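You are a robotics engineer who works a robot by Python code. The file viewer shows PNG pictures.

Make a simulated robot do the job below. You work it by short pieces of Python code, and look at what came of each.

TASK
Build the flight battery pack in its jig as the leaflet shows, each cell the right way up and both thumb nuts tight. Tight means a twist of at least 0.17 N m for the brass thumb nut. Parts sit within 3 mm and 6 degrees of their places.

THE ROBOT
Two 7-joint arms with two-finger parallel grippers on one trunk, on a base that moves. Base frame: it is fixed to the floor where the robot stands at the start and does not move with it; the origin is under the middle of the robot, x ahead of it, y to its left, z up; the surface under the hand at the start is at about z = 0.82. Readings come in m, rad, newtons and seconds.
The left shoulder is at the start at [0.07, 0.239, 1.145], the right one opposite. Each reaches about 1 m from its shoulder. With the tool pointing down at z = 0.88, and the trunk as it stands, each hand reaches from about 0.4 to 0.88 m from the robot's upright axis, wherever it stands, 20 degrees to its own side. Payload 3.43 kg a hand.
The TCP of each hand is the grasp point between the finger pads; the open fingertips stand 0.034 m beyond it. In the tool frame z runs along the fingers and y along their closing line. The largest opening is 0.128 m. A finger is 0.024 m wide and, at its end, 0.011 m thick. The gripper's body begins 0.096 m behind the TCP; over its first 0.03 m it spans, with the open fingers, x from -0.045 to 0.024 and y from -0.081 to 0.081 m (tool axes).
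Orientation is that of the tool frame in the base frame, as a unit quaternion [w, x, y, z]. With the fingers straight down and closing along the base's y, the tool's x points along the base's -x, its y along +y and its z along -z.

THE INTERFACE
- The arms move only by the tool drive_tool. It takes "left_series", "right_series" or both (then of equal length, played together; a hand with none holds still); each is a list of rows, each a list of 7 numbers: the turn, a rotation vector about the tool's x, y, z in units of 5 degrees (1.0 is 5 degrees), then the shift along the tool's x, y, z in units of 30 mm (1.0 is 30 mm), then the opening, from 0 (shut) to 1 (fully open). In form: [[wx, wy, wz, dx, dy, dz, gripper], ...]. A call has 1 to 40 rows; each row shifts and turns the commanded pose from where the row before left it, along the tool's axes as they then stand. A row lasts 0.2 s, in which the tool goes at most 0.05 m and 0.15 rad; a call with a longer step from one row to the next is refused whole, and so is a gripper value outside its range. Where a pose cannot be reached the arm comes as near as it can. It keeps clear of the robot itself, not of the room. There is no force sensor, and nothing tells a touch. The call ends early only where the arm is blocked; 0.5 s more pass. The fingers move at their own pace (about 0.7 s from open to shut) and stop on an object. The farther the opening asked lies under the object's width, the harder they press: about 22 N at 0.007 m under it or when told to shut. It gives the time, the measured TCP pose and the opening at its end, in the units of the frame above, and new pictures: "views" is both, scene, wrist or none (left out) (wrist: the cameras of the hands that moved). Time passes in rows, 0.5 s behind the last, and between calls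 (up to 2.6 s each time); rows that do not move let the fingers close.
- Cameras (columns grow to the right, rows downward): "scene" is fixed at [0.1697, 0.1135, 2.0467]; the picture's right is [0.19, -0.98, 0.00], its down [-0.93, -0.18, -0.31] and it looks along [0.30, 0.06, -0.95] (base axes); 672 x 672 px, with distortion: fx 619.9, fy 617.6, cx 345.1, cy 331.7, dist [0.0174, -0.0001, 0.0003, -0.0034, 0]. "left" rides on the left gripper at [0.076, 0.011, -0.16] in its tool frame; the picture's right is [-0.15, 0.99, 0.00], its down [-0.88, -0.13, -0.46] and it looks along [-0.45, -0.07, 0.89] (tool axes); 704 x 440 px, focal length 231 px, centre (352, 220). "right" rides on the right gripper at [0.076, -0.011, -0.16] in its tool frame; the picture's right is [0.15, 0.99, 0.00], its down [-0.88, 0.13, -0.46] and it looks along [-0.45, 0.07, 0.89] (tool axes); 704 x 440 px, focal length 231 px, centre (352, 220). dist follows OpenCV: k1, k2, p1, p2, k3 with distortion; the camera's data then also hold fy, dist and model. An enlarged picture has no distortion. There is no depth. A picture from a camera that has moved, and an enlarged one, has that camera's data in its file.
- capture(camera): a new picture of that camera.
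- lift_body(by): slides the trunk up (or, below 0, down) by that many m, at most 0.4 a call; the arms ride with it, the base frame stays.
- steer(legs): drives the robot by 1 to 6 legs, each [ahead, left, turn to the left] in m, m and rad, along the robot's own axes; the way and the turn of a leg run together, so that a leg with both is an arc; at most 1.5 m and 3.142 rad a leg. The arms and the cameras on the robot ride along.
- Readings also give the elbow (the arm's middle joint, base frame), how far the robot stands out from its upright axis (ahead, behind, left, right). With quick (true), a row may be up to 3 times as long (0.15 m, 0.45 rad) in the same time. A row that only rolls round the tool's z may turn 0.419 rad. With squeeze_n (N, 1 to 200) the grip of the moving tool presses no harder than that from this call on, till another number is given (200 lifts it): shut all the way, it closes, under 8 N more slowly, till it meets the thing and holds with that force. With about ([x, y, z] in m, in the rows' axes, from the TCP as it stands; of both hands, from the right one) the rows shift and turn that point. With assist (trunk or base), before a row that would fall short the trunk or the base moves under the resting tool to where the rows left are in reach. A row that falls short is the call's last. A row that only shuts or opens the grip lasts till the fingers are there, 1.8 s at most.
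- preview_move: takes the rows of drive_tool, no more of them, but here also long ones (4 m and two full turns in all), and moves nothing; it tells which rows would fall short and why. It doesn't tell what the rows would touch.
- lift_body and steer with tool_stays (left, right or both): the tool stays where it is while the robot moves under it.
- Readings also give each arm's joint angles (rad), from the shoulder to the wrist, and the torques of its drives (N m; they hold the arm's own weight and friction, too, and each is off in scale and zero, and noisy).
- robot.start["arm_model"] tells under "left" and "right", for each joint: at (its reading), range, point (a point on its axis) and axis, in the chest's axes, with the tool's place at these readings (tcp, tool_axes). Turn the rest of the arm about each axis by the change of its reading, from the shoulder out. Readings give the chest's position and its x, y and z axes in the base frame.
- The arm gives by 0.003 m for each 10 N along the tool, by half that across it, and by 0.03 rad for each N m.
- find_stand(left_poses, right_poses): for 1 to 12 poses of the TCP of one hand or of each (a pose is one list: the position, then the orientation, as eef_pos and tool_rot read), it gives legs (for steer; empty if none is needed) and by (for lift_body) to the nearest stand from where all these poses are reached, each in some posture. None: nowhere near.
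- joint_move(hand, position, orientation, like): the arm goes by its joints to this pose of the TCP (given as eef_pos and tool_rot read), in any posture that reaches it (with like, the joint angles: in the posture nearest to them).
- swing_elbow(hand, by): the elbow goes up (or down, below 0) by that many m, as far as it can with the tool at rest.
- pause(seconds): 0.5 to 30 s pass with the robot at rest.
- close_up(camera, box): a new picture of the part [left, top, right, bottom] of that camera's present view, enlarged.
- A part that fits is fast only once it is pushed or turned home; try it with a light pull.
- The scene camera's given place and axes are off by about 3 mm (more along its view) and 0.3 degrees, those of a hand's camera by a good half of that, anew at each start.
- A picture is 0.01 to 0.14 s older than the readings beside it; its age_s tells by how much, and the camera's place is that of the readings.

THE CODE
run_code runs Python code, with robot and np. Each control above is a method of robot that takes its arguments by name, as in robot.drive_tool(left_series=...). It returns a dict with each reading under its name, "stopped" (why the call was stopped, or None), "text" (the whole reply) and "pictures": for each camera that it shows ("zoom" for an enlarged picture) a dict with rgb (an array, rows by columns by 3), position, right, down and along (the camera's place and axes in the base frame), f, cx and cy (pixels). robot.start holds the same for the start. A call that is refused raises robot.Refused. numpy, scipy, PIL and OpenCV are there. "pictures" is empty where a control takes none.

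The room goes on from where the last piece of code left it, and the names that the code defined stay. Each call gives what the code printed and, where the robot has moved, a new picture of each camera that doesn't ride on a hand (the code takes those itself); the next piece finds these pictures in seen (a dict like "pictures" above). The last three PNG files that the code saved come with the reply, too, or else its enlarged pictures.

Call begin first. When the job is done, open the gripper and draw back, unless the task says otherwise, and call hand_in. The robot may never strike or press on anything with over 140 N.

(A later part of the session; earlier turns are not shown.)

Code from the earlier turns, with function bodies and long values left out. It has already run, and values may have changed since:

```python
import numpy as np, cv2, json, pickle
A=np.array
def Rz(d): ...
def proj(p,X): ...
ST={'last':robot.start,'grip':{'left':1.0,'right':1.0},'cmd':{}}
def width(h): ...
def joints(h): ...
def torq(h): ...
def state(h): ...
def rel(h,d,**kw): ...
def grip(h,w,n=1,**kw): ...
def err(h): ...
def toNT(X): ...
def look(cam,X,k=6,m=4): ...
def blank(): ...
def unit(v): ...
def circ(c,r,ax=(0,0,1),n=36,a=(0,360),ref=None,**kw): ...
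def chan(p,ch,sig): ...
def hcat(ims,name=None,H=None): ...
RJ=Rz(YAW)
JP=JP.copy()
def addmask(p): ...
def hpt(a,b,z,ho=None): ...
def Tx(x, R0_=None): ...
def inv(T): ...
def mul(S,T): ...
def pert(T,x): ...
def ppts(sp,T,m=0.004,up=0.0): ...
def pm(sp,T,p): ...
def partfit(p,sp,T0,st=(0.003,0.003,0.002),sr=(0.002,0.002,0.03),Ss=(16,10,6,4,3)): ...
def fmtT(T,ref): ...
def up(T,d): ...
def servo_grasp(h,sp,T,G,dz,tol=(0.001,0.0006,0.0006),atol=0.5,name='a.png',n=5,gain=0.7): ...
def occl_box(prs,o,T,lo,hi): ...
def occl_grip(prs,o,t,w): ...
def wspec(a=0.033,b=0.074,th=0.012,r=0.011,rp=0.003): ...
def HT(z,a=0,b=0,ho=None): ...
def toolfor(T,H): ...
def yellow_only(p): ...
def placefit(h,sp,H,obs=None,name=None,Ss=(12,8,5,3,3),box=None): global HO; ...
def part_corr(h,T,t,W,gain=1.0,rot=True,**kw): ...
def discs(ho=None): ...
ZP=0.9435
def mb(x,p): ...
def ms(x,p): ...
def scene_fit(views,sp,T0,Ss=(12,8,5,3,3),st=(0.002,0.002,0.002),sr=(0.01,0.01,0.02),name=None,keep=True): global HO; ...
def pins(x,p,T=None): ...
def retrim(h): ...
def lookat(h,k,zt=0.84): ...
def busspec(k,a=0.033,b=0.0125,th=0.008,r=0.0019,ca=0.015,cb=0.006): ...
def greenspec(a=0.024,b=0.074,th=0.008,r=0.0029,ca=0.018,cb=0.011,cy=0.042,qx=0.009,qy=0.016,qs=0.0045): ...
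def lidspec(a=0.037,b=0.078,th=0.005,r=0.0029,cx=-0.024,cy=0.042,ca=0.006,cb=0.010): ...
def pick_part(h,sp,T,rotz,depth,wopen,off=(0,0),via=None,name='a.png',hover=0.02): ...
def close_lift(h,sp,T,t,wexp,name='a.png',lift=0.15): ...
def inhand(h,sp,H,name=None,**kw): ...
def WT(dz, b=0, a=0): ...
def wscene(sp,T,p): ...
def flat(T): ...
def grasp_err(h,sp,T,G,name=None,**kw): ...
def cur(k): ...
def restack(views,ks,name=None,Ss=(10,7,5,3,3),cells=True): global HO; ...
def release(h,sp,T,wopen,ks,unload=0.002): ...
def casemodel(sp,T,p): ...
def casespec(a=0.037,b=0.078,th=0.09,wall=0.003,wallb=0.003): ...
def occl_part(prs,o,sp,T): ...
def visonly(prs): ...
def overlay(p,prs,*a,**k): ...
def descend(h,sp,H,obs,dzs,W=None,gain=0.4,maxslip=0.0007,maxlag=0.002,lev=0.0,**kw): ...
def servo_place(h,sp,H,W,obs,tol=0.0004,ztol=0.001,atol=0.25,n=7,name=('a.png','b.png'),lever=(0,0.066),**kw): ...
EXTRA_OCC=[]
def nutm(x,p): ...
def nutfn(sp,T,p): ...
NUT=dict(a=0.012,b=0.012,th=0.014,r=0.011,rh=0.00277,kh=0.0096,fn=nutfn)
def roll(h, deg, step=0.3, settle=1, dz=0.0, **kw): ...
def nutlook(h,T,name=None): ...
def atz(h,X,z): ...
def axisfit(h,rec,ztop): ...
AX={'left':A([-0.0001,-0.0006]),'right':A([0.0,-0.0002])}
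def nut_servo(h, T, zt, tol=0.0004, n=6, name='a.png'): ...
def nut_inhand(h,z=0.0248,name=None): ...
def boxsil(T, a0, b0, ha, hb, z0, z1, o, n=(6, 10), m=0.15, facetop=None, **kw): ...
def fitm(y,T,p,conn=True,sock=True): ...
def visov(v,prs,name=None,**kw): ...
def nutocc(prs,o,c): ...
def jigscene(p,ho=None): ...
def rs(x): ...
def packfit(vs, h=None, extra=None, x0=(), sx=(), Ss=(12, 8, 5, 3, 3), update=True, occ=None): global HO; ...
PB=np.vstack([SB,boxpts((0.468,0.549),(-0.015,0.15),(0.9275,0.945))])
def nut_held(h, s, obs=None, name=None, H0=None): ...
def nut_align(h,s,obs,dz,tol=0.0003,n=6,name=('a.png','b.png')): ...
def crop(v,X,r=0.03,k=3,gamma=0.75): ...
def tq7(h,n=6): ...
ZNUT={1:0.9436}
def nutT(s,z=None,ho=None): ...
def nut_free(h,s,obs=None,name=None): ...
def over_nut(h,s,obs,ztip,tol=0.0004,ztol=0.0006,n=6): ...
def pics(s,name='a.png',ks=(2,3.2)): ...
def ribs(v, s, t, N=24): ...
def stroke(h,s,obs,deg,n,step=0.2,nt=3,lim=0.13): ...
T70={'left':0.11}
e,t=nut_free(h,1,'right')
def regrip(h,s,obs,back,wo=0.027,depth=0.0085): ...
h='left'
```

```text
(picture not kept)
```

```python
def stroke(h,s,obs,deg,n,step=0.2,nt=3,lim=0.13,sl=3.0):
    r0=regrip.r
    for k in range(n):
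        roll(h,-deg,step=step,settle=1,dz=-0.0008*deg/360); m,sd=tq7(h,nt); e,t=nut_free(h,s,obs); rb=ribs(packfit.views[0],s,t)
        z=sum(a*np.exp(1j*np.radians((p-r0)*24)) for p,a in rb); d=np.degrees(np.angle(z))/24
        print('    tq7 %.3f'%m,'yaw err %.2f'%err(h)[1][2],'ribs',rb,'slip %.1f'%d)
        if abs(m-T70[h])>lim or (abs(d)>sl and abs(z)>0.05): print('TORQUE or SLIP'); return True
    return False
def regrip(h,s,obs,back,wo=0.027,depth=0.0085):
    grip(h,wo,n=2); e,t=nut_free(h,s,obs)
    rel(h,[0,0,0.012],step=0.005); roll(h,back,step=0.4,settle=2)
    e,t=over_nut(h,s,obs,ZNUT[s]+0.003,tol=0.0008,ztol=0.002)
    e,t=over_nut(h,s,obs,ZNUT[s]-depth,tol=0.0005,ztol=0.0008)
    grip(h,0,n=2); e,t=nut_free(h,s,obs); rb=ribs(packfit.views[0],s,t); print('  ribs',rb); assert 0.019<width(h)<0.023
    regrip.r=np.degrees(np.angle(sum(a*np.exp(1j*np.radians(p*24)) for p,a in rb)))/24
h='left'; regrip(h,1,'right',309.6)
stroke(h,1,'right',22.1,14,step=0.13); pics(1); blank()
```

```text
nut top 942.05 axis-post [0.36 0.26] tips z 934.5 tilt [ 0.33 -0.1 ] fit 0.29/221 0.27/446 dx 1.5 HO [ 0.17  0.18 -5.73] err [-0.6 -0.6  0.3] J7 -2.67 tq7 0.05 w 0.0268
nut top 942.01 axis-post [0.15 0.2 ] tips z 946.1 tilt [0.28 0.06] fit 0.36/281 0.26/396 dx 1.8 HO [ 0.18  0.16 -5.62] err [-1.1 -1.1 -1.3] J7 2.65 tq7 0.2 w 0.0268
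nut top 942.01 axis-post [0.15 0.2 ] tips z 946.2 tilt [0.28 0.06] fit 0.37/282 0.28/396 dx 1.8 HO [ 0.18  0.14 -5.68] err [-1.1 -1.1 -1.3] J7 2.65 tq7 0.2 w 0.0268
nut top 942.40 axis-post [-0.04 -0.37] tips z 935.2 tilt [ 0.28 -0.01] fit 0.45/275 0.26/390 dx 1.6 HO [ 0.21  0.08 -6.25] err [-0.6 -1.4 -0.4] J7 2.63 tq7 0.05 w 0.0268
nut top 942.36 axis-post [0.25 0.12] tips z 934.2 tilt [0.3  0.03] fit 0.42/269 0.25/392 dx 1.6 HO [ 0.2   0.07 -5.96] err [ 0.2 -1.4 -0.7] J7 2.63 tq7 0.08 w 0.0268
nut top 942.20 axis-post [0.26 0.15] tips z 933.9 tilt [0.35 0.03] fit 0.46/273 0.23/380 dx 1.6 HO [ 0.2   0.1  -5.09] err [ 0.3 -1.2 -0.8] J7 2.63 tq7 0.1 w 0.0211
  ribs [(-2.8, 0.125), (-2.2, 0.062)]
nut top 942.08 axis-post [0.23 0.04] tips z 933.8 tilt [ 0.31 -0.09] fit 0.39/389 0.26/375 dx 1.5 HO [ 0.22  0.16 -4.89] err [ 0.4 -1.5 -0.7] J7 2.26 tq7 0.2 w 0.0211
    tq7 0.157 yaw err -0.00 ribs [(-2.8, 0.091), (-2.3, 0.056)] slip -0.0
nut top 942.13 axis-post [0.18 0.06] tips z 933.7 tilt [ 0.18 -0.1 ] fit 0.43/417 0.26/377 dx 1.5 HO [ 0.2   0.12 -4.74] err [ 0.3 -1.6 -0.8] J7 1.88 tq7 0.07 w 0.0211
    tq7 0.090 yaw err -0.11 ribs [(-2.4, 0.123), (0.3, 0.054)] slip 1.0
nut top 942.07 axis-post [0.21 0.  ] tips z 933.8 tilt [ 0.24 -0.19] fit 0.43/439 0.29/385 dx 1.6 HO [ 0.21  0.08 -5.01] err [ 0.4 -1.7 -0.7] J7 1.50 tq7 0.07 w 0.0211
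    tq7 0.113 yaw err -0.05 ribs [(-2.6, 0.095), (-5.3, 0.03)] slip -0.6
nut top 942.23 axis-post [ 0.07 -0.06] tips z 933.6 tilt [ 0.15 -0.24] fit 0.40/414 0.25/393 dx 1.5 HO [ 0.26  0.11 -5.19] err [ 0.2 -1.8 -0.8] J7 1.13 tq7 0.1 w 0.0211
    tq7 0.067 yaw err -0.08 ribs [(-2.7, 0.127), (-3.7, 0.028)] slip -0.3
nut top 942.09 axis-post [-2.01 -0.02] tips z 933.4 tilt [ 0.11 -0.08] fit 0.54/100 0.29/427 dx 1.6 HO [ 0.26  0.11 -5.19] err [ 0.2 -1.6 -0.8] J7 0.75 tq7 0.07 w 0.0211
    tq7 0.160 yaw err -0.07 ribs [(7.5, 0.03), (1.0, 0.064)] slip 4.4
nut top 942.05 axis-post [-0.04 -0.12] tips z 933.5 tilt [ 0.09 -0.16] fit 0.35/387 0.34/440 dx 2.2 HO [-0.01  0.18 -4.2 ] err [-0.3 -1.6 -0.8] J7 0.37 tq7 0.09 w 0.0211
    tq7 0.077 yaw err -0.38 ribs [(-2.5, 0.107), (-2.1, 0.014)] slip 0.1
nut top 942.09 axis-post [-0.08 -0.07] tips z 933.5 tilt [ 0.02 -0.13] fit 0.43/483 0.29/426 dx 1.8 HO [-0.05  0.21 -3.9 ] err [-0.3 -1.6 -0.7] J7 -0.01 tq7 0.15 w 0.0211
    tq7 0.110 yaw err -0.27 ribs [(-3.4, 0.086), (-0.5, 0.031)] slip -0.1
nut top 942.03 axis-post [-0.14 -0.03] tips z 933.5 tilt [ 0.   -0.15] fit 0.42/464 0.27/388 dx 1.6 HO [ 0.09  0.16 -4.29] err [-0.2 -1.8 -0.8] J7 -0.38 tq7 0.15 w 0.0211
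    tq7 0.107 yaw err -0.08 ribs [(-4.1, 0.123), (3.3, 0.014)] slip -1.5
nut top 942.10 axis-post [-0.14  0.04] tips z 933.4 tilt [ 0.07 -0.11] fit 0.39/467 0.30/376 dx 1.5 HO [ 0.21  0.17 -5.6 ] err [-0.3 -1.6 -0.7] J7 -0.76 tq7 0.19 w 0.0211
    tq7 0.117 yaw err -0.23 ribs [(-3.5, 0.071), (-1.5, 0.096)] slip 0.3
nut top 941.86 axis-post [-0.19  0.11] tips z 933.4 tilt [ 0.13 -0.14] fit 0.35/412 0.25/376 dx 1.6 HO [ 0.23  0.16 -5.75] err [-0.2 -0.5 -1.1] J7 -1.13 tq7 0.23 w 0.0211
    tq7 0.163 yaw err 0.02 ribs [(-4.1, 0.108), (-1.8, 0.066)] slip -0.6
nut top 941.51 axis-post [-0.17  0.17] tips z 933.4 tilt [-0.07  0.11] fit 0.34/305 0.27/389 dx 1.5 HO [ 0.21  0.13 -5.47] err [-0.3 -0.3 -1. ] J7 -1.51 tq7 0.2 w 0.0211
    tq7 0.143 yaw err -0.26 ribs [(-3.4, 0.14), (-2.7, 0.051)] slip -0.6
nut top 941.70 axis-post [-0.18  0.25] tips z 933.8 tilt [0.16 0.  ] fit 0.28/201 0.30/398 dx 1.5 HO [ 0.19  0.02 -5.25] err [-0.1 -0.7 -0.5] J7 -1.88 tq7 0.01 w 0.0211
    tq7 0.113 yaw err -0.17 ribs [(-3.8, 0.07), (-2.9, 0.054)] slip -0.8
nut top 941.45 axis-post [-0.06  0.33] tips z 933.6 tilt [ 0.28 -0.2 ] fit 0.35/163 0.28/426 dx 1.4 HO [ 0.2  0.  -5.4] err [ 0.  -1.  -0.7] J7 -2.26 tq7 0.17 w 0.0211
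    tq7 0.107 yaw err -0.04 ribs [(-3.5, 0.13), (-2.4, 0.054)] slip -0.6
nut top 941.64 axis-post [0.06 0.18] tips z 933.4 tilt [0.23 0.05] fit 0.37/199 0.34/451 dx 1.4 HO [ 0.25 -0.02 -5.52] err [ 0.1 -1.1 -0.4] J7 -2.63 tq7 0.01 w 0.0211
    tq7 0.027 yaw err -0.16 ribs [(-3.7, 0.133), (-2.7, 0.055)] slip -0.8
at 926 s; pictures: scene, a.png, z.png
```

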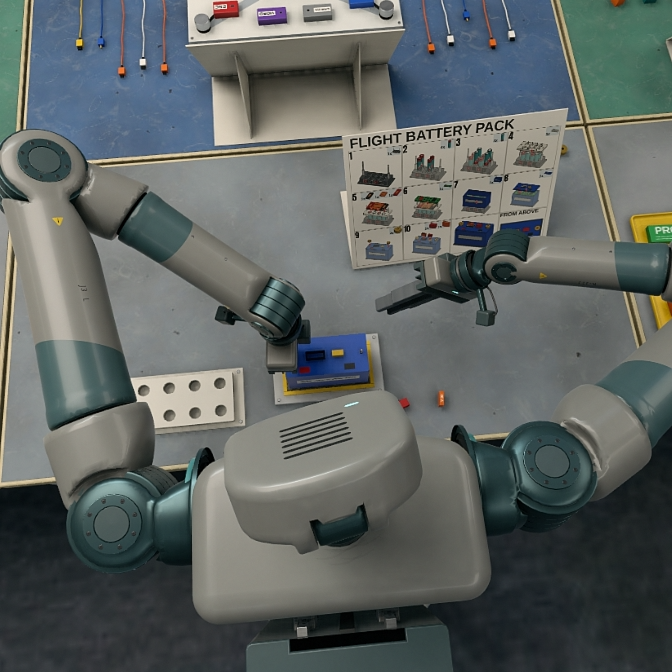

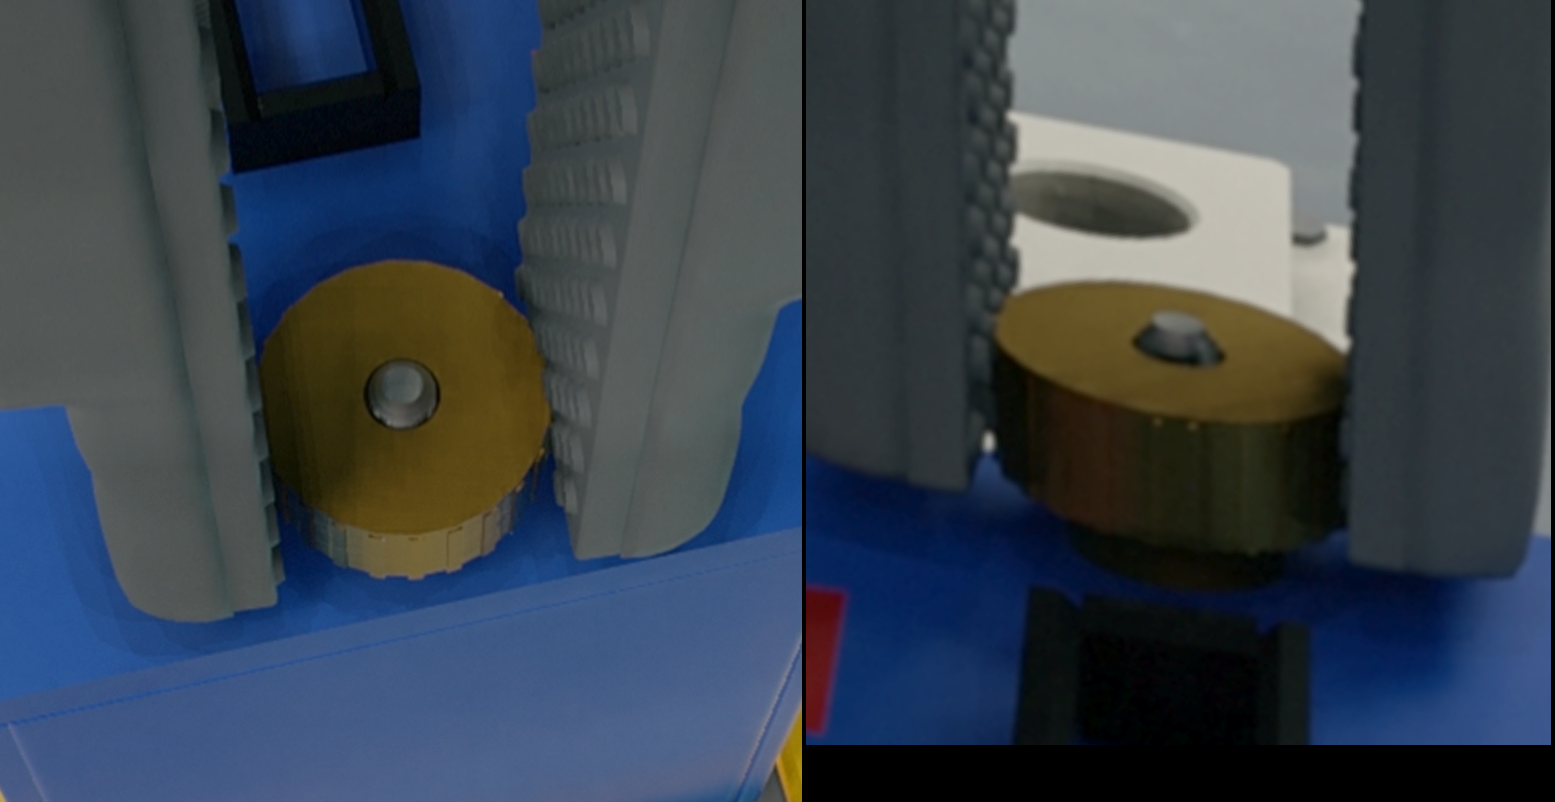

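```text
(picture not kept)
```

```python
print(ST['last']['chest position'],ST['last']['trunk travel left (down, up)']); state('left'); state('right')
h='left'; regrip(h,1,'right',309.4)
stroke(h,1,'right',22.1,14,step=0.13); pics(1); blank()
```

```text
[0.1376, 0.1117, 1.2969] [-0.777, 0.163]
left p [0.4495 0.2746 0.968 ] ypr [-77.91   0.11  -0.23] w 0.0211 q [ 1.76  0.3  -2.1   2.44 -1.83  1.13 -2.63]
right p [0.5832 0.0998 0.9702] ypr [16.25 -0.12 44.88] w 0.0198 q [ 1.35  1.07 -1.81  2.26 -1.55  0.59 -2.13]
nut top 941.40 axis-post [-0.48  0.38] tips z 934.6 tilt [ 0.35 -0.14] fit 0.35/229 0.29/453 dx 1.3 HO [ 0.22  0.02 -4.79] err [ 0.7 -1.7 -0.3] J7 -2.64 tq7 0.1 w 0.027
nut top 941.40 axis-post [0.17 0.44] tips z 946.2 tilt [0.45 0.08] fit 0.33/291 0.26/399 dx 1.6 HO [ 0.21 -0.02 -4.89] err [ 0.2 -1.6  0.5] J7 2.64 tq7 0.14 w 0.027
nut top 941.40 axis-post [0.16 0.43] tips z 946.2 tilt [0.45 0.08] fit 0.34/291 0.27/400 dx 1.6 HO [ 0.21 -0.06 -4.9 ] err [ 0.2 -1.6  0.5] J7 2.64 tq7 0.14 w 0.027
nut top 941.78 axis-post [-0.31 -0.26] tips z 933.8 tilt [0.48 0.07] fit 0.41/269 0.26/391 dx 1.7 HO [ 0.24 -0.12 -5.31] err [-1.7 -1.6  0.7] J7 2.63 tq7 0.17 w 0.027
nut top 941.74 axis-post [-1.16  0.1 ] tips z 933.2 tilt [0.48 0.01] fit 0.38/279 0.27/400 dx 1.5 HO [ 0.28 -0.15 -5.91] err [-0.6 -1.2  0.5] J7 2.63 tq7 0.19 w 0.027
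nut top 941.83 axis-post [-0.1   0.16] tips z 933.5 tilt [0.5  0.01] fit 0.37/271 0.26/390 dx 1.4 HO [ 0.25 -0.15 -5.43] err [-0.1 -1.5  1.3] J7 2.63 tq7 0.1 w 0.027
nut top 941.66 axis-post [0.11 0.11] tips z 933.2 tilt [0.07 0.  ] fit 0.53/266 0.28/394 dx 1.4 HO [ 0.25 -0.15 -5.43] err [-0.1 -1.7  1.3] J7 2.64 tq7 0.07 w 0.0207
  ribs [(2.7, 0.152), (1.4, 0.049)]
nut top 941.51 axis-post [0.01 0.09] tips z 933.0 tilt [0.04 0.02] fit 0.41/387 0.30/379 dx 1.8 HO [ 0.23 -0.25 -5.29] err [ 0.  -1.7  1.3] J7 2.25 tq7 0.04 w 0.0207
    tq7 0.063 yaw err -0.48 ribs [(3.0, 0.079), (1.5, 0.047)] slip 0.1
nut top 941.64 axis-post [0.08 0.05] tips z 933.1 tilt [ 0.16 -0.02] fit 0.55/416 0.26/381 dx 1.5 HO [ 0.23 -0.25 -5.29] err [ 0.1 -1.7  1.3] J7 1.88 tq7 0.13 w 0.0207
    tq7 0.123 yaw err -0.45 ribs [(2.1, 0.096), (2.6, 0.116)] slip -0.0
nut top 941.76 axis-post [0.04 0.15] tips z 933.2 tilt [ 0.24 -0.12] fit 0.49/435 0.26/384 dx 1.6 HO [ 0.29 -0.43 -5.59] err [ 0.2 -1.9  1.3] J7 1.50 tq7 0.23 w 0.0212
    tq7 0.150 yaw err -0.52 ribs [(3.7, 0.077), (3.2, 0.066)] slip 1.1
nut top 941.93 axis-post [-0.11  0.11] tips z 933.0 tilt [ 0.17 -0.17] fit 0.49/413 0.25/392 dx 1.7 HO [ 0.35 -0.45 -5.5 ] err [ 0.2 -2.   1.3] J7 1.13 tq7 0.1 w 0.0212
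    tq7 0.090 yaw err -0.34 ribs [(3.4, 0.054), (3.8, 0.078)] slip 1.2
nut top 942.04 axis-post [-0.16  0.11] tips z 933.2 tilt [ 0.1  -0.16] fit 0.50/371 0.27/406 dx 1.6 HO [ 0.35 -0.45 -5.5 ] err [ 0.1 -1.9  1.4] J7 0.76 tq7 0.1 w 0.0212
    tq7 0.123 yaw err -0.23 ribs [(1.4, 0.091), (4.7, 0.098)] slip 0.7
nut top 941.43 axis-post [-0.09  0.06] tips z 932.8 tilt [ 0.01 -0.14] fit 0.41/391 0.30/438 dx 1.7 HO [ 0.15 -0.42 -5.28] err [-0.1 -2.   1.3] J7 0.38 tq7 0.02 w 0.0212
    tq7 0.047 yaw err -0.13 ribs [(1.9, 0.098), (3.7, 0.1)] slip 0.4
nut top 941.47 axis-post [-0.08  0.06] tips z 932.9 tilt [-0.04 -0.19] fit 0.43/488 0.31/429 dx 1.8 HO [ 0.12 -0.4  -5.8 ] err [-0.1 -1.9  1.4] J7 0.00 tq7 0.11 w 0.0212
    tq7 0.120 yaw err -0.44 ribs [(2.3, 0.05), (3.4, 0.086)] slip 0.6
nut top 941.45 axis-post [0.03 0.16] tips z 932.9 tilt [ 0.07 -0.06] fit 0.46/472 0.30/392 dx 1.7 HO [ 0.23 -0.35 -6.21] err [ 0.  -1.7  1.3] J7 -0.37 tq7 0.07 w 0.0212
    tq7 0.110 yaw err -0.18 ribs [(3.7, 0.071), (3.8, 0.094)] slip 1.4
nut top 941.50 axis-post [0.28 0.17] tips z 932.8 tilt [ 0.08 -0.02] fit 0.43/459 0.35/380 dx 1.5 HO [ 0.18 -0.16 -6.25] err [ 0.  -1.6  1.4] J7 -0.75 tq7 0.13 w 0.0212
    tq7 0.087 yaw err -0.48 ribs [(4.4, 0.088), (2.0, 0.043)] slip 1.3
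nut top 941.40 axis-post [ 0.97 -0.03] tips z 932.8 tilt [-0.1  -0.15] fit 0.43/412 0.34/380 dx 1.6 HO [ 0.11 -0.23 -6.16] err [-0.2 -2.  -0.7] J7 -1.12 tq7 0.13 w 0.0212
    tq7 0.077 yaw err -0.67 ribs [(-6.1, 0.122), (-4.6, 0.032)] slip 6.8
TORQUE or SLIP
at 963 s; pictures: scene, a.png, z.png
```

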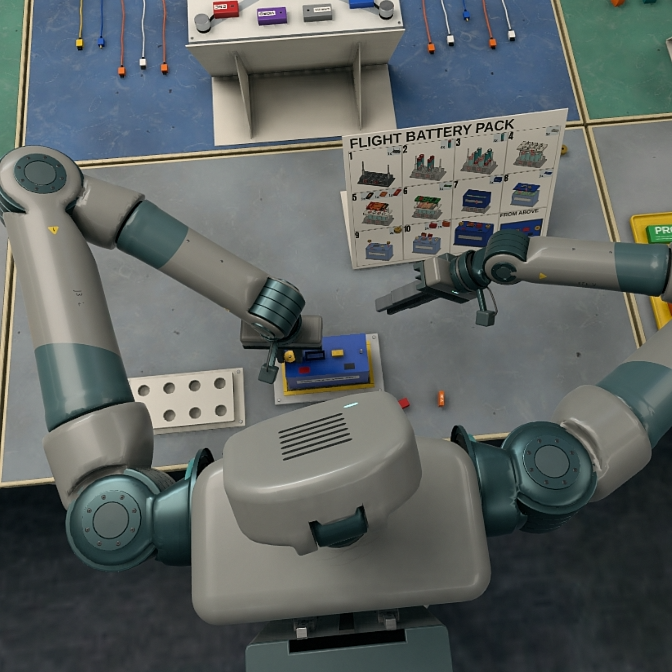

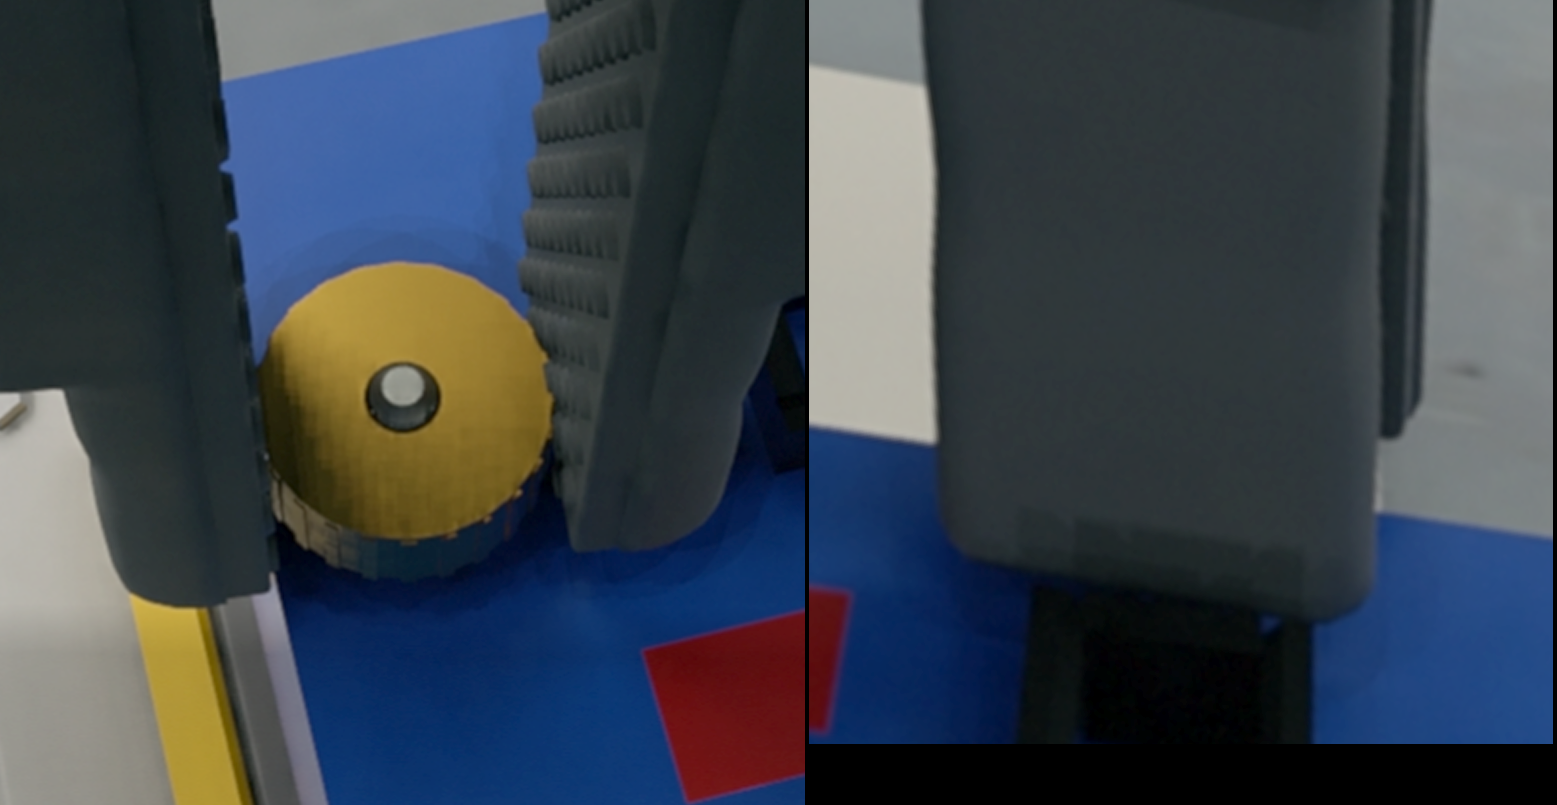

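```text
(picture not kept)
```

```python
def yawof(t): x=toNT(-t[1][:,0]); return np.degrees(np.arctan2(x[1],x[0]))
def ribw(s,t):
    rb=ribs(packfit.views[0],s,t); z=sum(a*np.exp(1j*np.radians(p*24)) for p,a in rb); ph=np.degrees(np.angle(z))/24
    return (ph+yawof(t))%15,ph,abs(z)
def snug(h,s,obs,degs,step=0.2):
    e,t=nut_free(h,s,obs); print('  start yaw %.1f'%yawof(t),'rib world %.1f tool %.1f (%.2f)'%ribw(s,t))
    for d in degs:
        r=roll(h,-d,step=step,settle=0); q0=r[h+'_joint torques'][6]; ye=err(h)[1][2]; m,sd=tq7(h,2); e,t=nut_free(h,s,obs)
        print('  turned %g: yaw %.1f'%(d,yawof(t)),'rib world %.1f tool %.1f (%.2f)'%ribw(s,t),'tq first %.2f then %.2f'%(q0,m),'yaw err %.2f -> %.2f'%(ye,err(h)[1][2]))
h='left'; e,t=nut_free(h,1,'right'); print(yawof(t),ribw(1,t))
regrip(h,1,'right',135,depth=0.0095)
snug(h,1,'right',[5,5,5,5,5]); pics(1); blank()
```

```text
nut top 941.41 axis-post [ 0.97 -0.04] tips z 932.8 tilt [-0.1  -0.15] fit 0.45/413 0.31/381 dx 1.6 HO [ 0.11 -0.23 -6.14] err [-0.2 -2.  -0.7] J7 -1.12 tq7 0.13 w 0.0212
-6.609307380284961 (np.float64(2.5430734049088564), np.float64(-5.847619214806183), np.float64(0.14894661804558143))
nut top 941.36 axis-post [ 1.57 -0.04] tips z 932.0 tilt [-0.02  0.28] fit 0.45/422 0.37/384 dx 1.6 HO [ 0.09 -0.26 -6.2 ] err [-0.2 -1.2 -1.9] J7 -1.13 tq7 0.16 w 0.0269
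nut top 941.00 axis-post [-0.55  0.25] tips z 944.4 tilt [-0.16 -0.06] fit 0.42/489 0.35/425 dx 1.6 HO [-0.06 -0.39 -5.66] err [-2.5 -1.8  1.1] J7 1.18 tq7 0.15 w 0.0269
nut top 940.99 axis-post [-0.55  0.24] tips z 944.4 tilt [-0.16 -0.07] fit 0.42/491 0.36/426 dx 1.7 HO [-0.07 -0.43 -5.58] err [-2.5 -1.8  1.1] J7 1.18 tq7 0.15 w 0.0269
nut top 941.27 axis-post [1.19 0.49] tips z 933.5 tilt [-0.09 -0.15] fit 0.41/455 0.31/414 dx 1.7 HO [ 0.05 -0.49 -5.9 ] err [-0.2 -1.2  0.9] J7 1.17 tq7 -0.02 w 0.0269
nut top 941.27 axis-post [-0.24 -0.34] tips z 931.5 tilt [-0.29 -0.09] fit 0.51/476 0.41/419 dx 1.8 HO [ 0.05 -0.49 -5.9 ] err [-0.2 -1.1  2.3] J7 1.18 tq7 0.18 w 0.0269
nut top 941.46 axis-post [-0.17 -0.21] tips z 931.5 tilt [-0.29 -0.12] fit 0.55/460 0.39/392 dx 1.8 HO [ 0.05 -0.49 -5.9 ] err [-0.2 -0.9  2.2] J7 1.18 tq7 0.09 w 0.0209
  ribs [(5.8, 0.065), (-6.4, 0.067)]
nut top 941.41 axis-post [-0.17 -0.21] tips z 931.5 tilt [-0.29 -0.12] fit 0.56/463 0.42/391 dx 1.8 HO [ 0.05 -0.49 -5.9 ] err [-0.2 -0.9  2.2] J7 1.18 tq7 0.09 w 0.0209
  start yaw 128.6 rib world 1.8 tool -6.8 (0.13)
nut top 941.23 axis-post [ 0.27 -0.31] tips z 931.4 tilt [-0.   -0.17] fit 0.50/413 0.31/403 dx 1.7 HO [ 0.05 -0.49 -5.9 ] err [-0.1 -1.   2.2] J7 1.09 tq7 0.11 w 0.0209
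  turned 5: yaw 123.6 rib world 13.0 tool -5.7 (0.15) tq first -0.06 then 0.11 yaw err -0.17 -> -0.38
nut top 941.30 axis-post [ 0.26 -0.3 ] tips z 931.5 tilt [ 0.07 -0.21] fit 0.49/406 0.39/411 dx 1.7 HO [ 0.02 -0.46 -5.8 ] err [ 0.  -1.   2.2] J7 1.00 tq7 0.06 w 0.0209
  turned 5: yaw 118.8 rib world 9.2 tool -4.6 (0.08) tq first 0.05 then 0.07 yaw err 0.05 -> -0.21
nut top 941.33 axis-post [ 0.25 -0.34] tips z 931.4 tilt [ 0.21 -0.19] fit 0.49/401 0.38/410 dx 1.7 HO [ 0.06 -0.39 -6.89] err [-0.  -1.1  2.2] J7 0.92 tq7 0.13 w 0.0209
  turned 5: yaw 113.9 rib world 3.0 tool -5.9 (0.06) tq first -0.15 then 0.03 yaw err 0.17 -> -0.09
nut top 941.41 axis-post [ 0.18 -0.35] tips z 931.5 tilt [-0.04 -0.09] fit 0.58/380 0.39/416 dx 1.7 HO [ 0.06 -0.39 -6.89] err [-0.1 -1.1  2.3] J7 0.84 tq7 0.02 w 0.021
  turned 5: yaw 108.7 rib world 0.7 tool -2.9 (0.06) tq first 0.04 then -0.01 yaw err -0.16 -> -0.32
nut top 941.54 axis-post [ 0.11 -0.44] tips z 931.6 tilt [ 0.07 -0.12] fit 0.64/354 0.41/429 dx 1.6 HO [ 0.06 -0.39 -6.89] err [-0.1 -1.1  2.1] J7 0.76 tq7 0.15 w 0.0207
  turned 5: yaw 103.9 rib world 1.4 tool 2.5 (0.13) tq first -0.03 then 0.11 yaw err -0.14 -> -0.24
at 977 s; pictures: scene, a.png, z.png
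```

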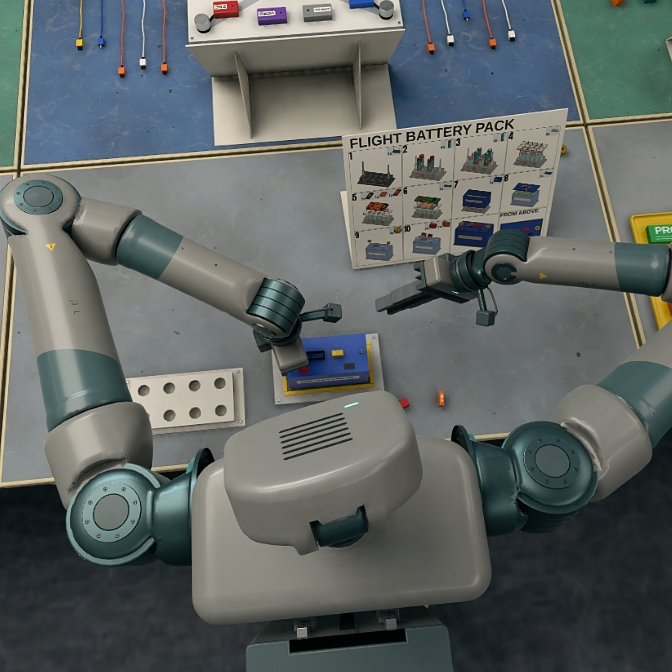

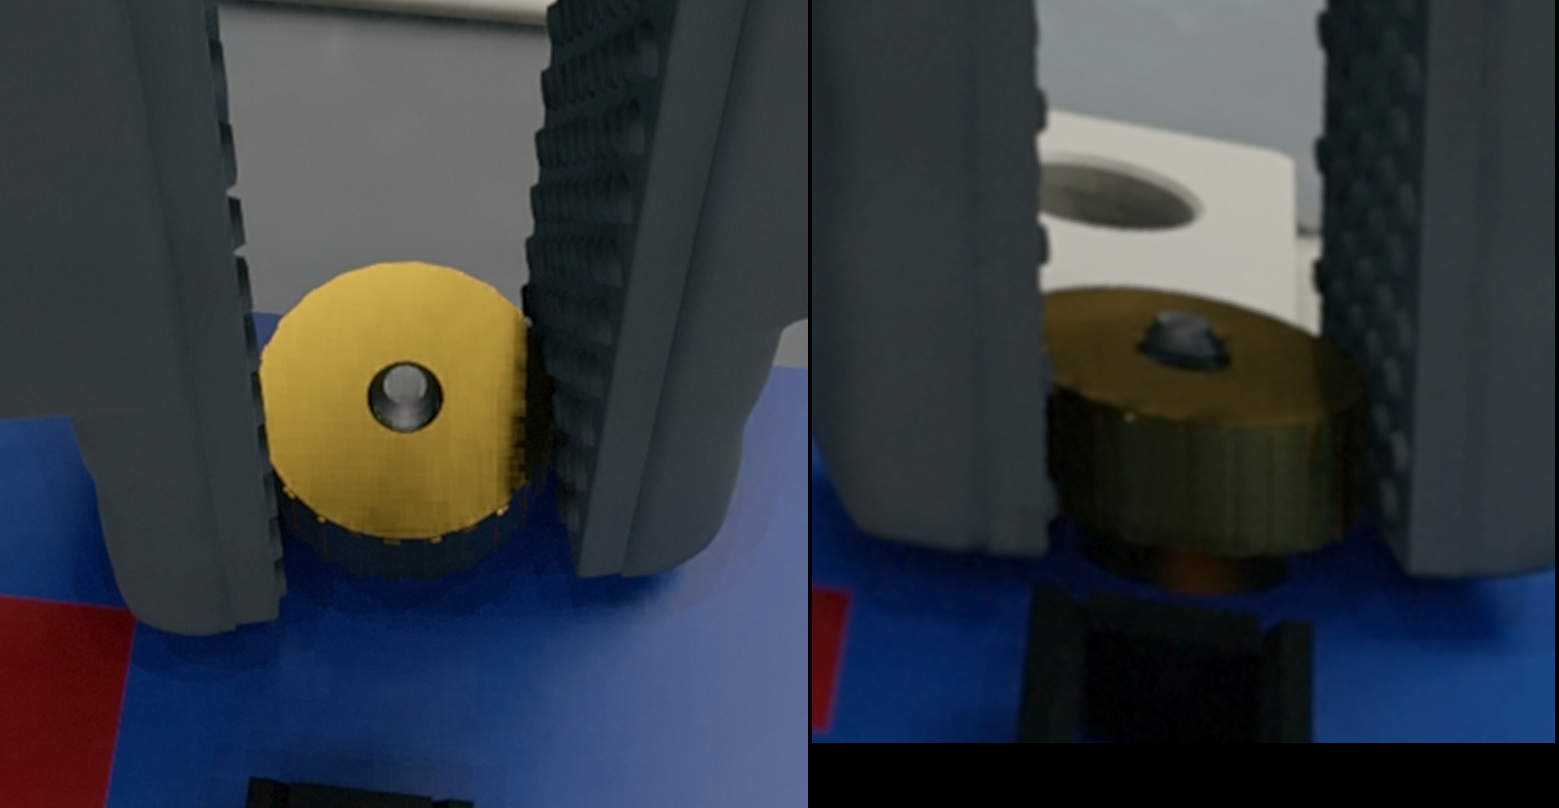

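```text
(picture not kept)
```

```python
snug(h,1,'right',[7,7,7,10,10,22],step=0.2); pics(1)
visov(packfit.views[0],packfit.model(packfit.views[0]),'b.png',m=40); blank()
```

```text
nut top 941.56 axis-post [ 0.12 -0.43] tips z 931.6 tilt [ 0.07 -0.12] fit 0.66/357 0.43/428 dx 1.6 HO [ 0.06 -0.39 -6.89] err [-0.1 -1.1  2.1] J7 0.76 tq7 0.15 w 0.0207
  start yaw 103.9 rib world 1.5 tool 2.6 (0.12)
nut top 941.39 axis-post [ 0.19 -1.25] tips z 931.3 tilt [ 0.12 -0.16] fit 0.56/347 0.44/442 dx 1.6 HO [ 0.06 -0.39 -6.89] err [ 1.1 -2.4  0.2] J7 0.63 tq7 0.12 w 0.0207
  turned 7: yaw 96.7 rib world 0.1 tool -6.6 (0.13) tq first -0.07 then 0.07 yaw err -0.23 -> -0.39
nut top 941.52 axis-post [ 0.07 -1.  ] tips z 931.3 tilt [-0.14 -0.27] fit 0.45/339 0.44/448 dx 1.7 HO [-0.01 -0.32 -7.31] err [ 0.8 -2.1  0.2] J7 0.52 tq7 0.05 w 0.0207
  turned 7: yaw 89.5 rib world 11.5 tool -3.1 (0.13) tq first -0.16 then 0.03 yaw err -0.23 -> -0.48
nut top 941.36 axis-post [-0.03 -0.77] tips z 931.2 tilt [ 0.16 -0.13] fit 0.40/371 0.42/437 dx 1.7 HO [-0.13 -0.22 -6.92] err [-0.6 -1.6  0.6] J7 0.40 tq7 0.01 w 0.0207
  turned 7: yaw 82.7 rib world 8.6 tool 0.9 (0.10) tq first -0.07 then 0.01 yaw err -0.24 -> -0.40
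nut top 941.36 axis-post [-0.14 -0.79] tips z 931.1 tilt [ 0.28 -0.29] fit 0.35/415 0.39/428 dx 1.7 HO [-0.08 -0.31 -7.55] err [-0.8 -1.8  0.7] J7 0.23 tq7 0.02 w 0.0209
  turned 10: yaw 72.8 rib world 8.1 tool -4.7 (0.13) tq first -0.02 then 0.05 yaw err 0.03 -> -0.14
nut top 941.38 axis-post [-0.56 -1.2 ] tips z 931.2 tilt [ 0.03 -0.11] fit 0.47/475 0.40/425 dx 1.7 HO [-0.15 -0.38 -7.08] err [-0.8 -2.4  0.3] J7 0.06 tq7 -0.01 w 0.0208
  turned 10: yaw 62.6 rib world 1.3 tool -1.3 (0.17) tq first -0.09 then 0.05 yaw err -0.11 -> -0.52
nut top 941.64 axis-post [-0.71 -0.62] tips z 931.0 tilt [ 0.18 -0.3 ] fit 0.44/466 0.38/387 dx 1.6 HO [-0.06 -0.3  -5.89] err [-1.  -2.   0.1] J7 -0.31 tq7 0.03 w 0.0209
  turned 22: yaw 40.6 rib world 12.9 tool 2.3 (0.06) tq first 0.06 then 0.00 yaw err -0.32 -> -0.42
at 988 s; pictures: scene, a.png, b.png, z.png
```

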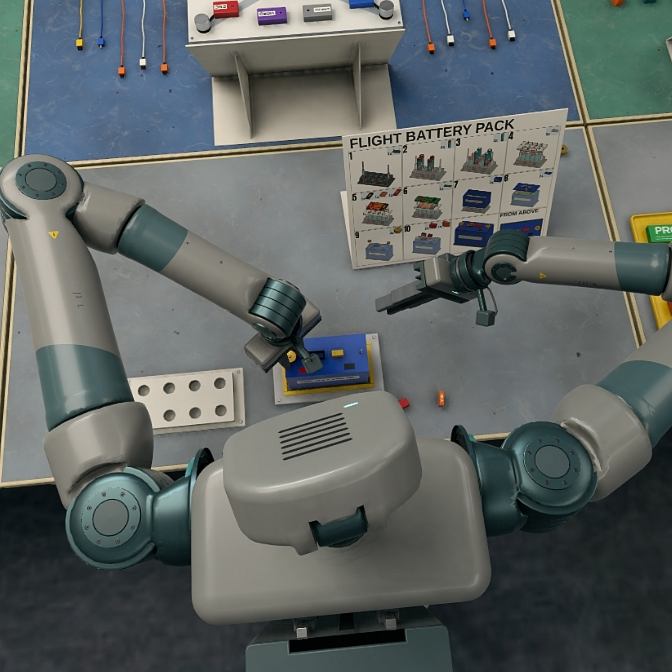

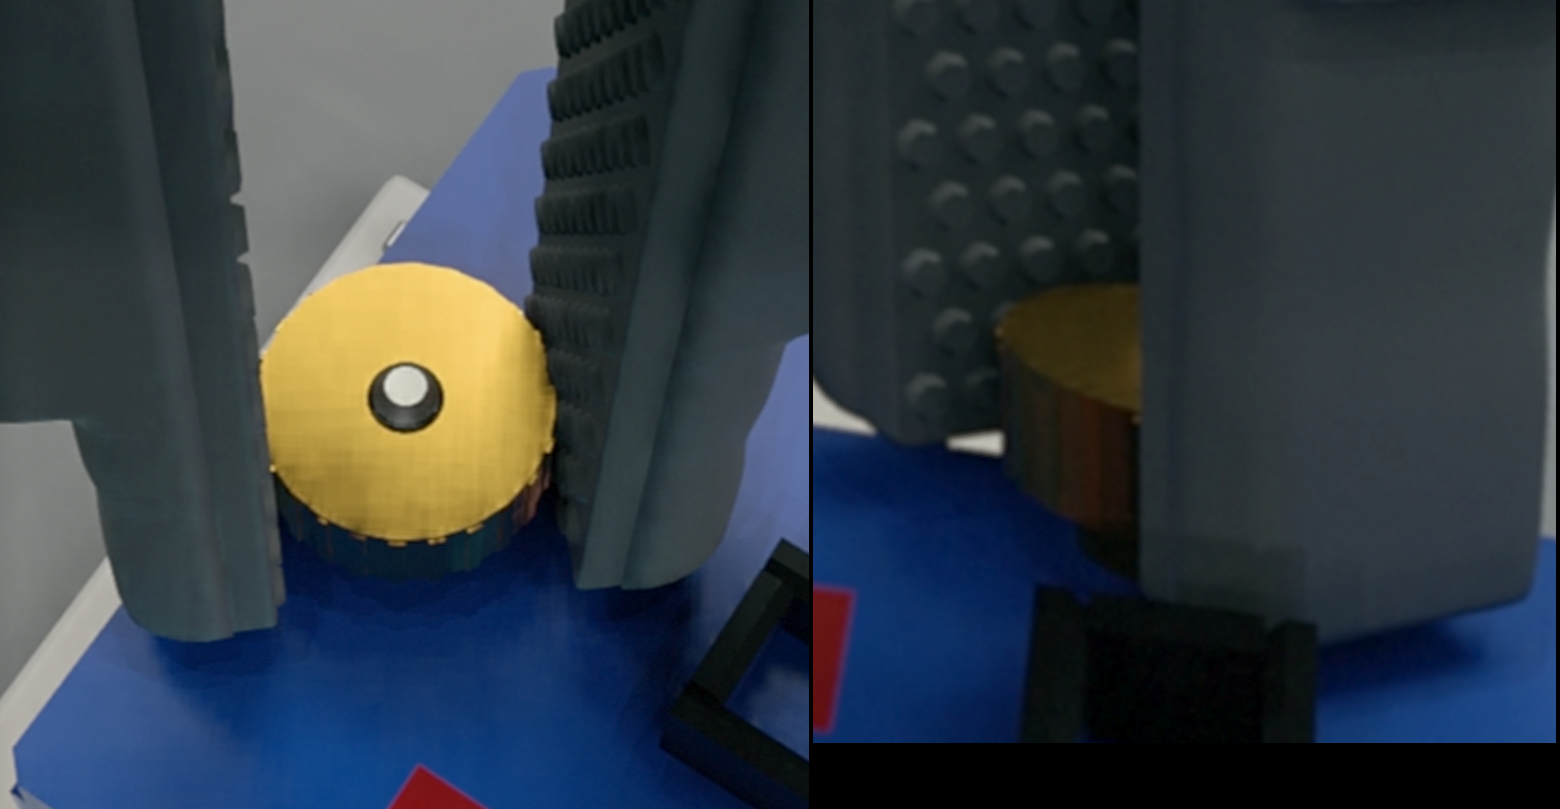

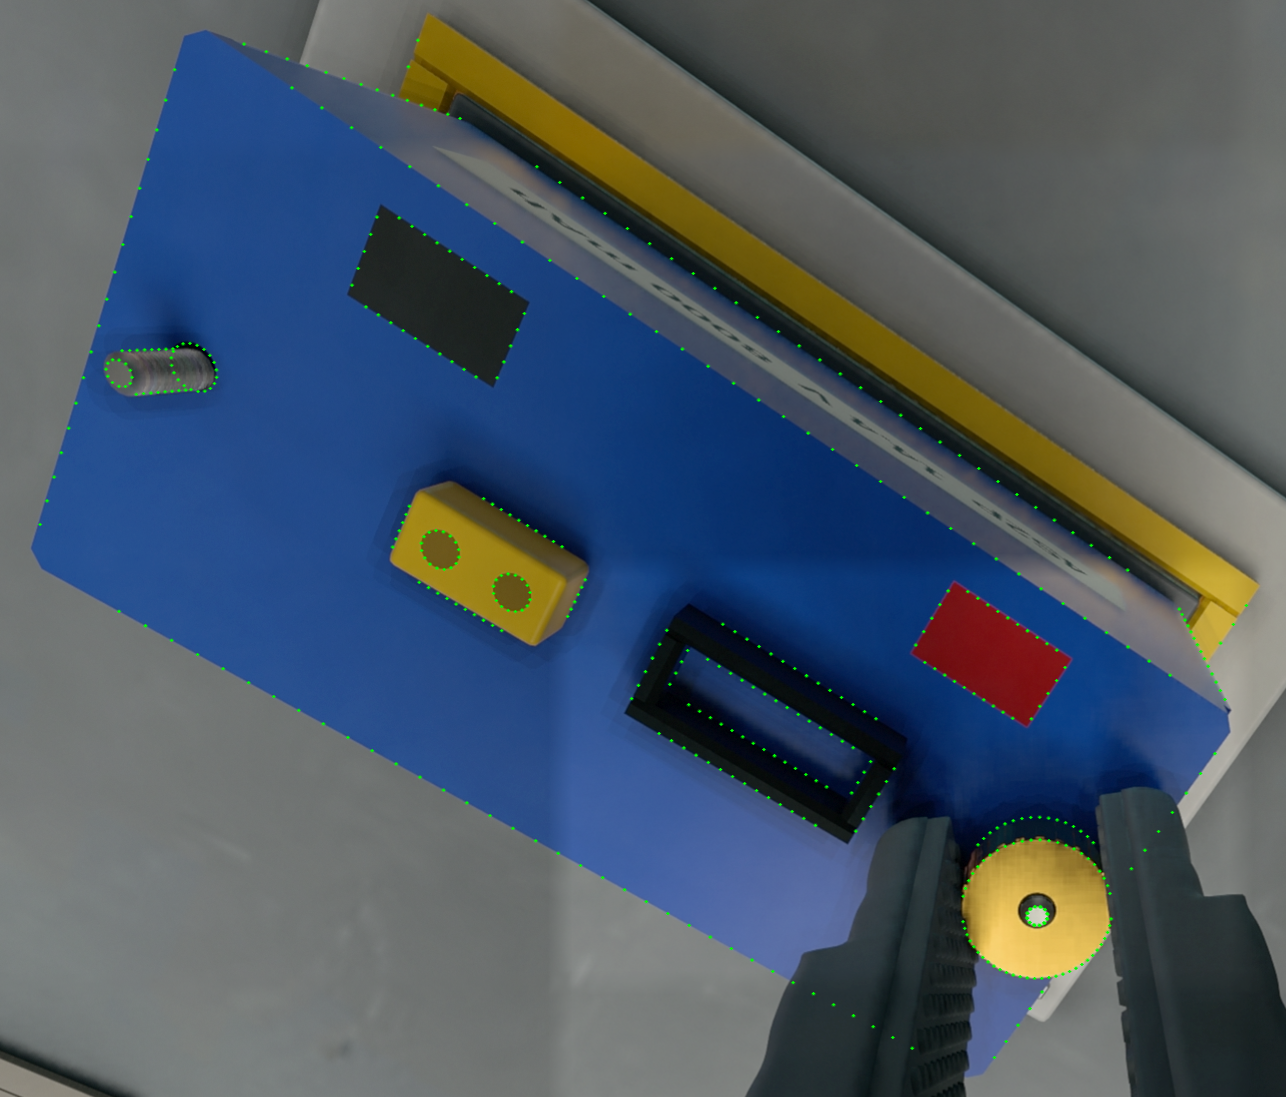

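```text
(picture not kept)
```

```python
import io,contextlib
def quiet(f,*a,**k):
    with contextlib.redirect_stdout(io.StringIO()): return f(*a,**k)
def snug(h,s,obs,degs,step=0.2):
    e,t=quiet(nut_free,h,s,obs); w0=ribw(s,t)[0]; print('  start yaw %.1f'%yawof(t),'rib world %.1f'%w0); Q=[]; tot=0
    for d in degs:
        r=roll(h,-d,step=step,settle=0); q0=r[h+'_joint torques'][6]; ye=err(h)[1][2]; m,sd=tq7(h,1); e,t=quiet(nut_free,h,s,obs); w,ph,a=ribw(s,t)
        adv=(w0-w+4)%15-4; w0=w; tot+=adv; Q.append(q0)
        print('  turned %g: yaw %.1f'%(d,yawof(t)),'rib world %.1f (%.2f) adv %.1f sum %.1f'%(w,a,adv,tot),'tq first %.2f then %.2f'%(q0,m),'axis',np.round(e*1000,1),'w',width(h),'fit %.2f'%max(packfit.med))
    print('mean first %.3f +- %.3f'%(np.mean(Q),np.std(Q)/np.sqrt(len(Q))))
def baseline(h,degs,step=0.2):
    Q=[]
    for d in degs: Q.append(roll(h,-d,step=step,settle=0)[h+'_joint torques'][6]); tq7(h,1)
    print('free-running first reading %.3f +- %.3f'%(np.mean(Q),np.std(Q)/np.sqrt(len(Q))),np.round(Q,2))
h='left'
roll(h,-0.01,settle=1); grip(h,0.0255,n=2); rel(h,[0,0,0.016],step=0.005); roll(h,120,step=0.4,settle=2)
baseline(h,[7]*14); roll(h,98,step=0.4,settle=2)
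e,t=quiet(over_nut,h,1,'right',ZNUT[1]+0.003,tol=0.0008,ztol=0.002)
vs=packfit.views; EXTRA_OCC[:]=[lambda out,o:(nutocc(out,o,nutT(1)[0]),occl_grip(out,o,t,0.0255))]
restack(vs,[0,1]); EXTRA_OCC[:]=[]
e,t=over_nut(h,1,'right',ZNUT[1]-0.0092,tol=0.0005,ztol=0.0008); pics(1); blank()
```

```text
free-running first reading 0.092 +- 0.011 [ 0.1   0.17  0.09  0.11 -0.02  0.1   0.07  0.1   0.08  0.15  0.08  0.11  0.06  0.09]
fit n/med|r|: 365/0.38 387/0.26
  stack 0 [  0.18   0.16 920.05] mm [ 0.11  0.14 -0.  ] deg
  stack 1 [ -0.25   0.02 927.39] mm [-0.07  0.12 -0.23] deg
  HO [ 0.0733 -0.507  -6.2168]
nut top 941.35 axis-post [ 0.31 -0.35] tips z 944.9 tilt [-0.   -0.09] fit 0.42/441 0.28/399 dx 1.6 HO [ 0.03 -0.44 -6.21] err [-0.5 -1.2  1.3] J7 1.73 tq7 0.02 w 0.0258
nut top 941.31 axis-post [-0.19  0.27] tips z 933.3 tilt [ 0.03 -0.13] fit 0.43/433 0.27/386 dx 2.3 HO [ 0.05 -0.45 -6.39] err [ 0.3 -0.8  1.9] J7 1.73 tq7 0.12 w 0.0258
nut top 941.27 axis-post [-0.05 -0.2 ] tips z 932.2 tilt [ 0.03 -0.12] fit 0.43/428 0.26/386 dx 1.9 HO [ 0.09 -0.45 -6.93] err [-0.2 -2.  -0.1] J7 1.73 tq7 0.2 w 0.0258
at 1016 s; pictures: scene, a.png, z.png
```

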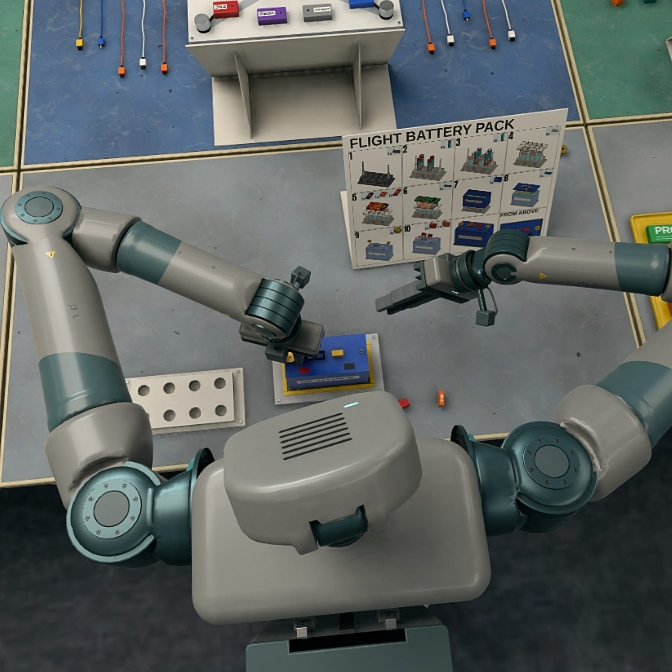

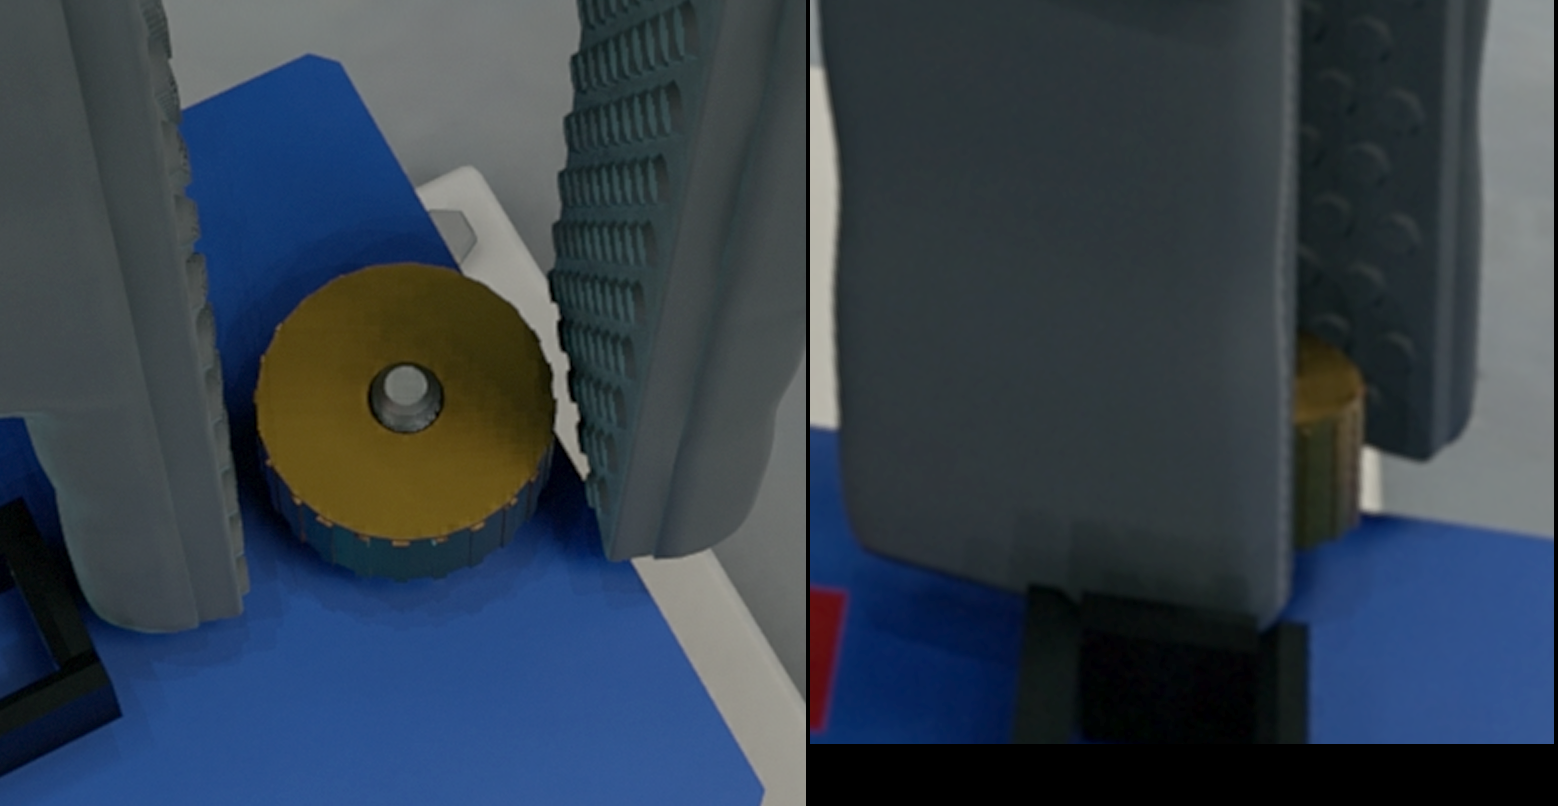

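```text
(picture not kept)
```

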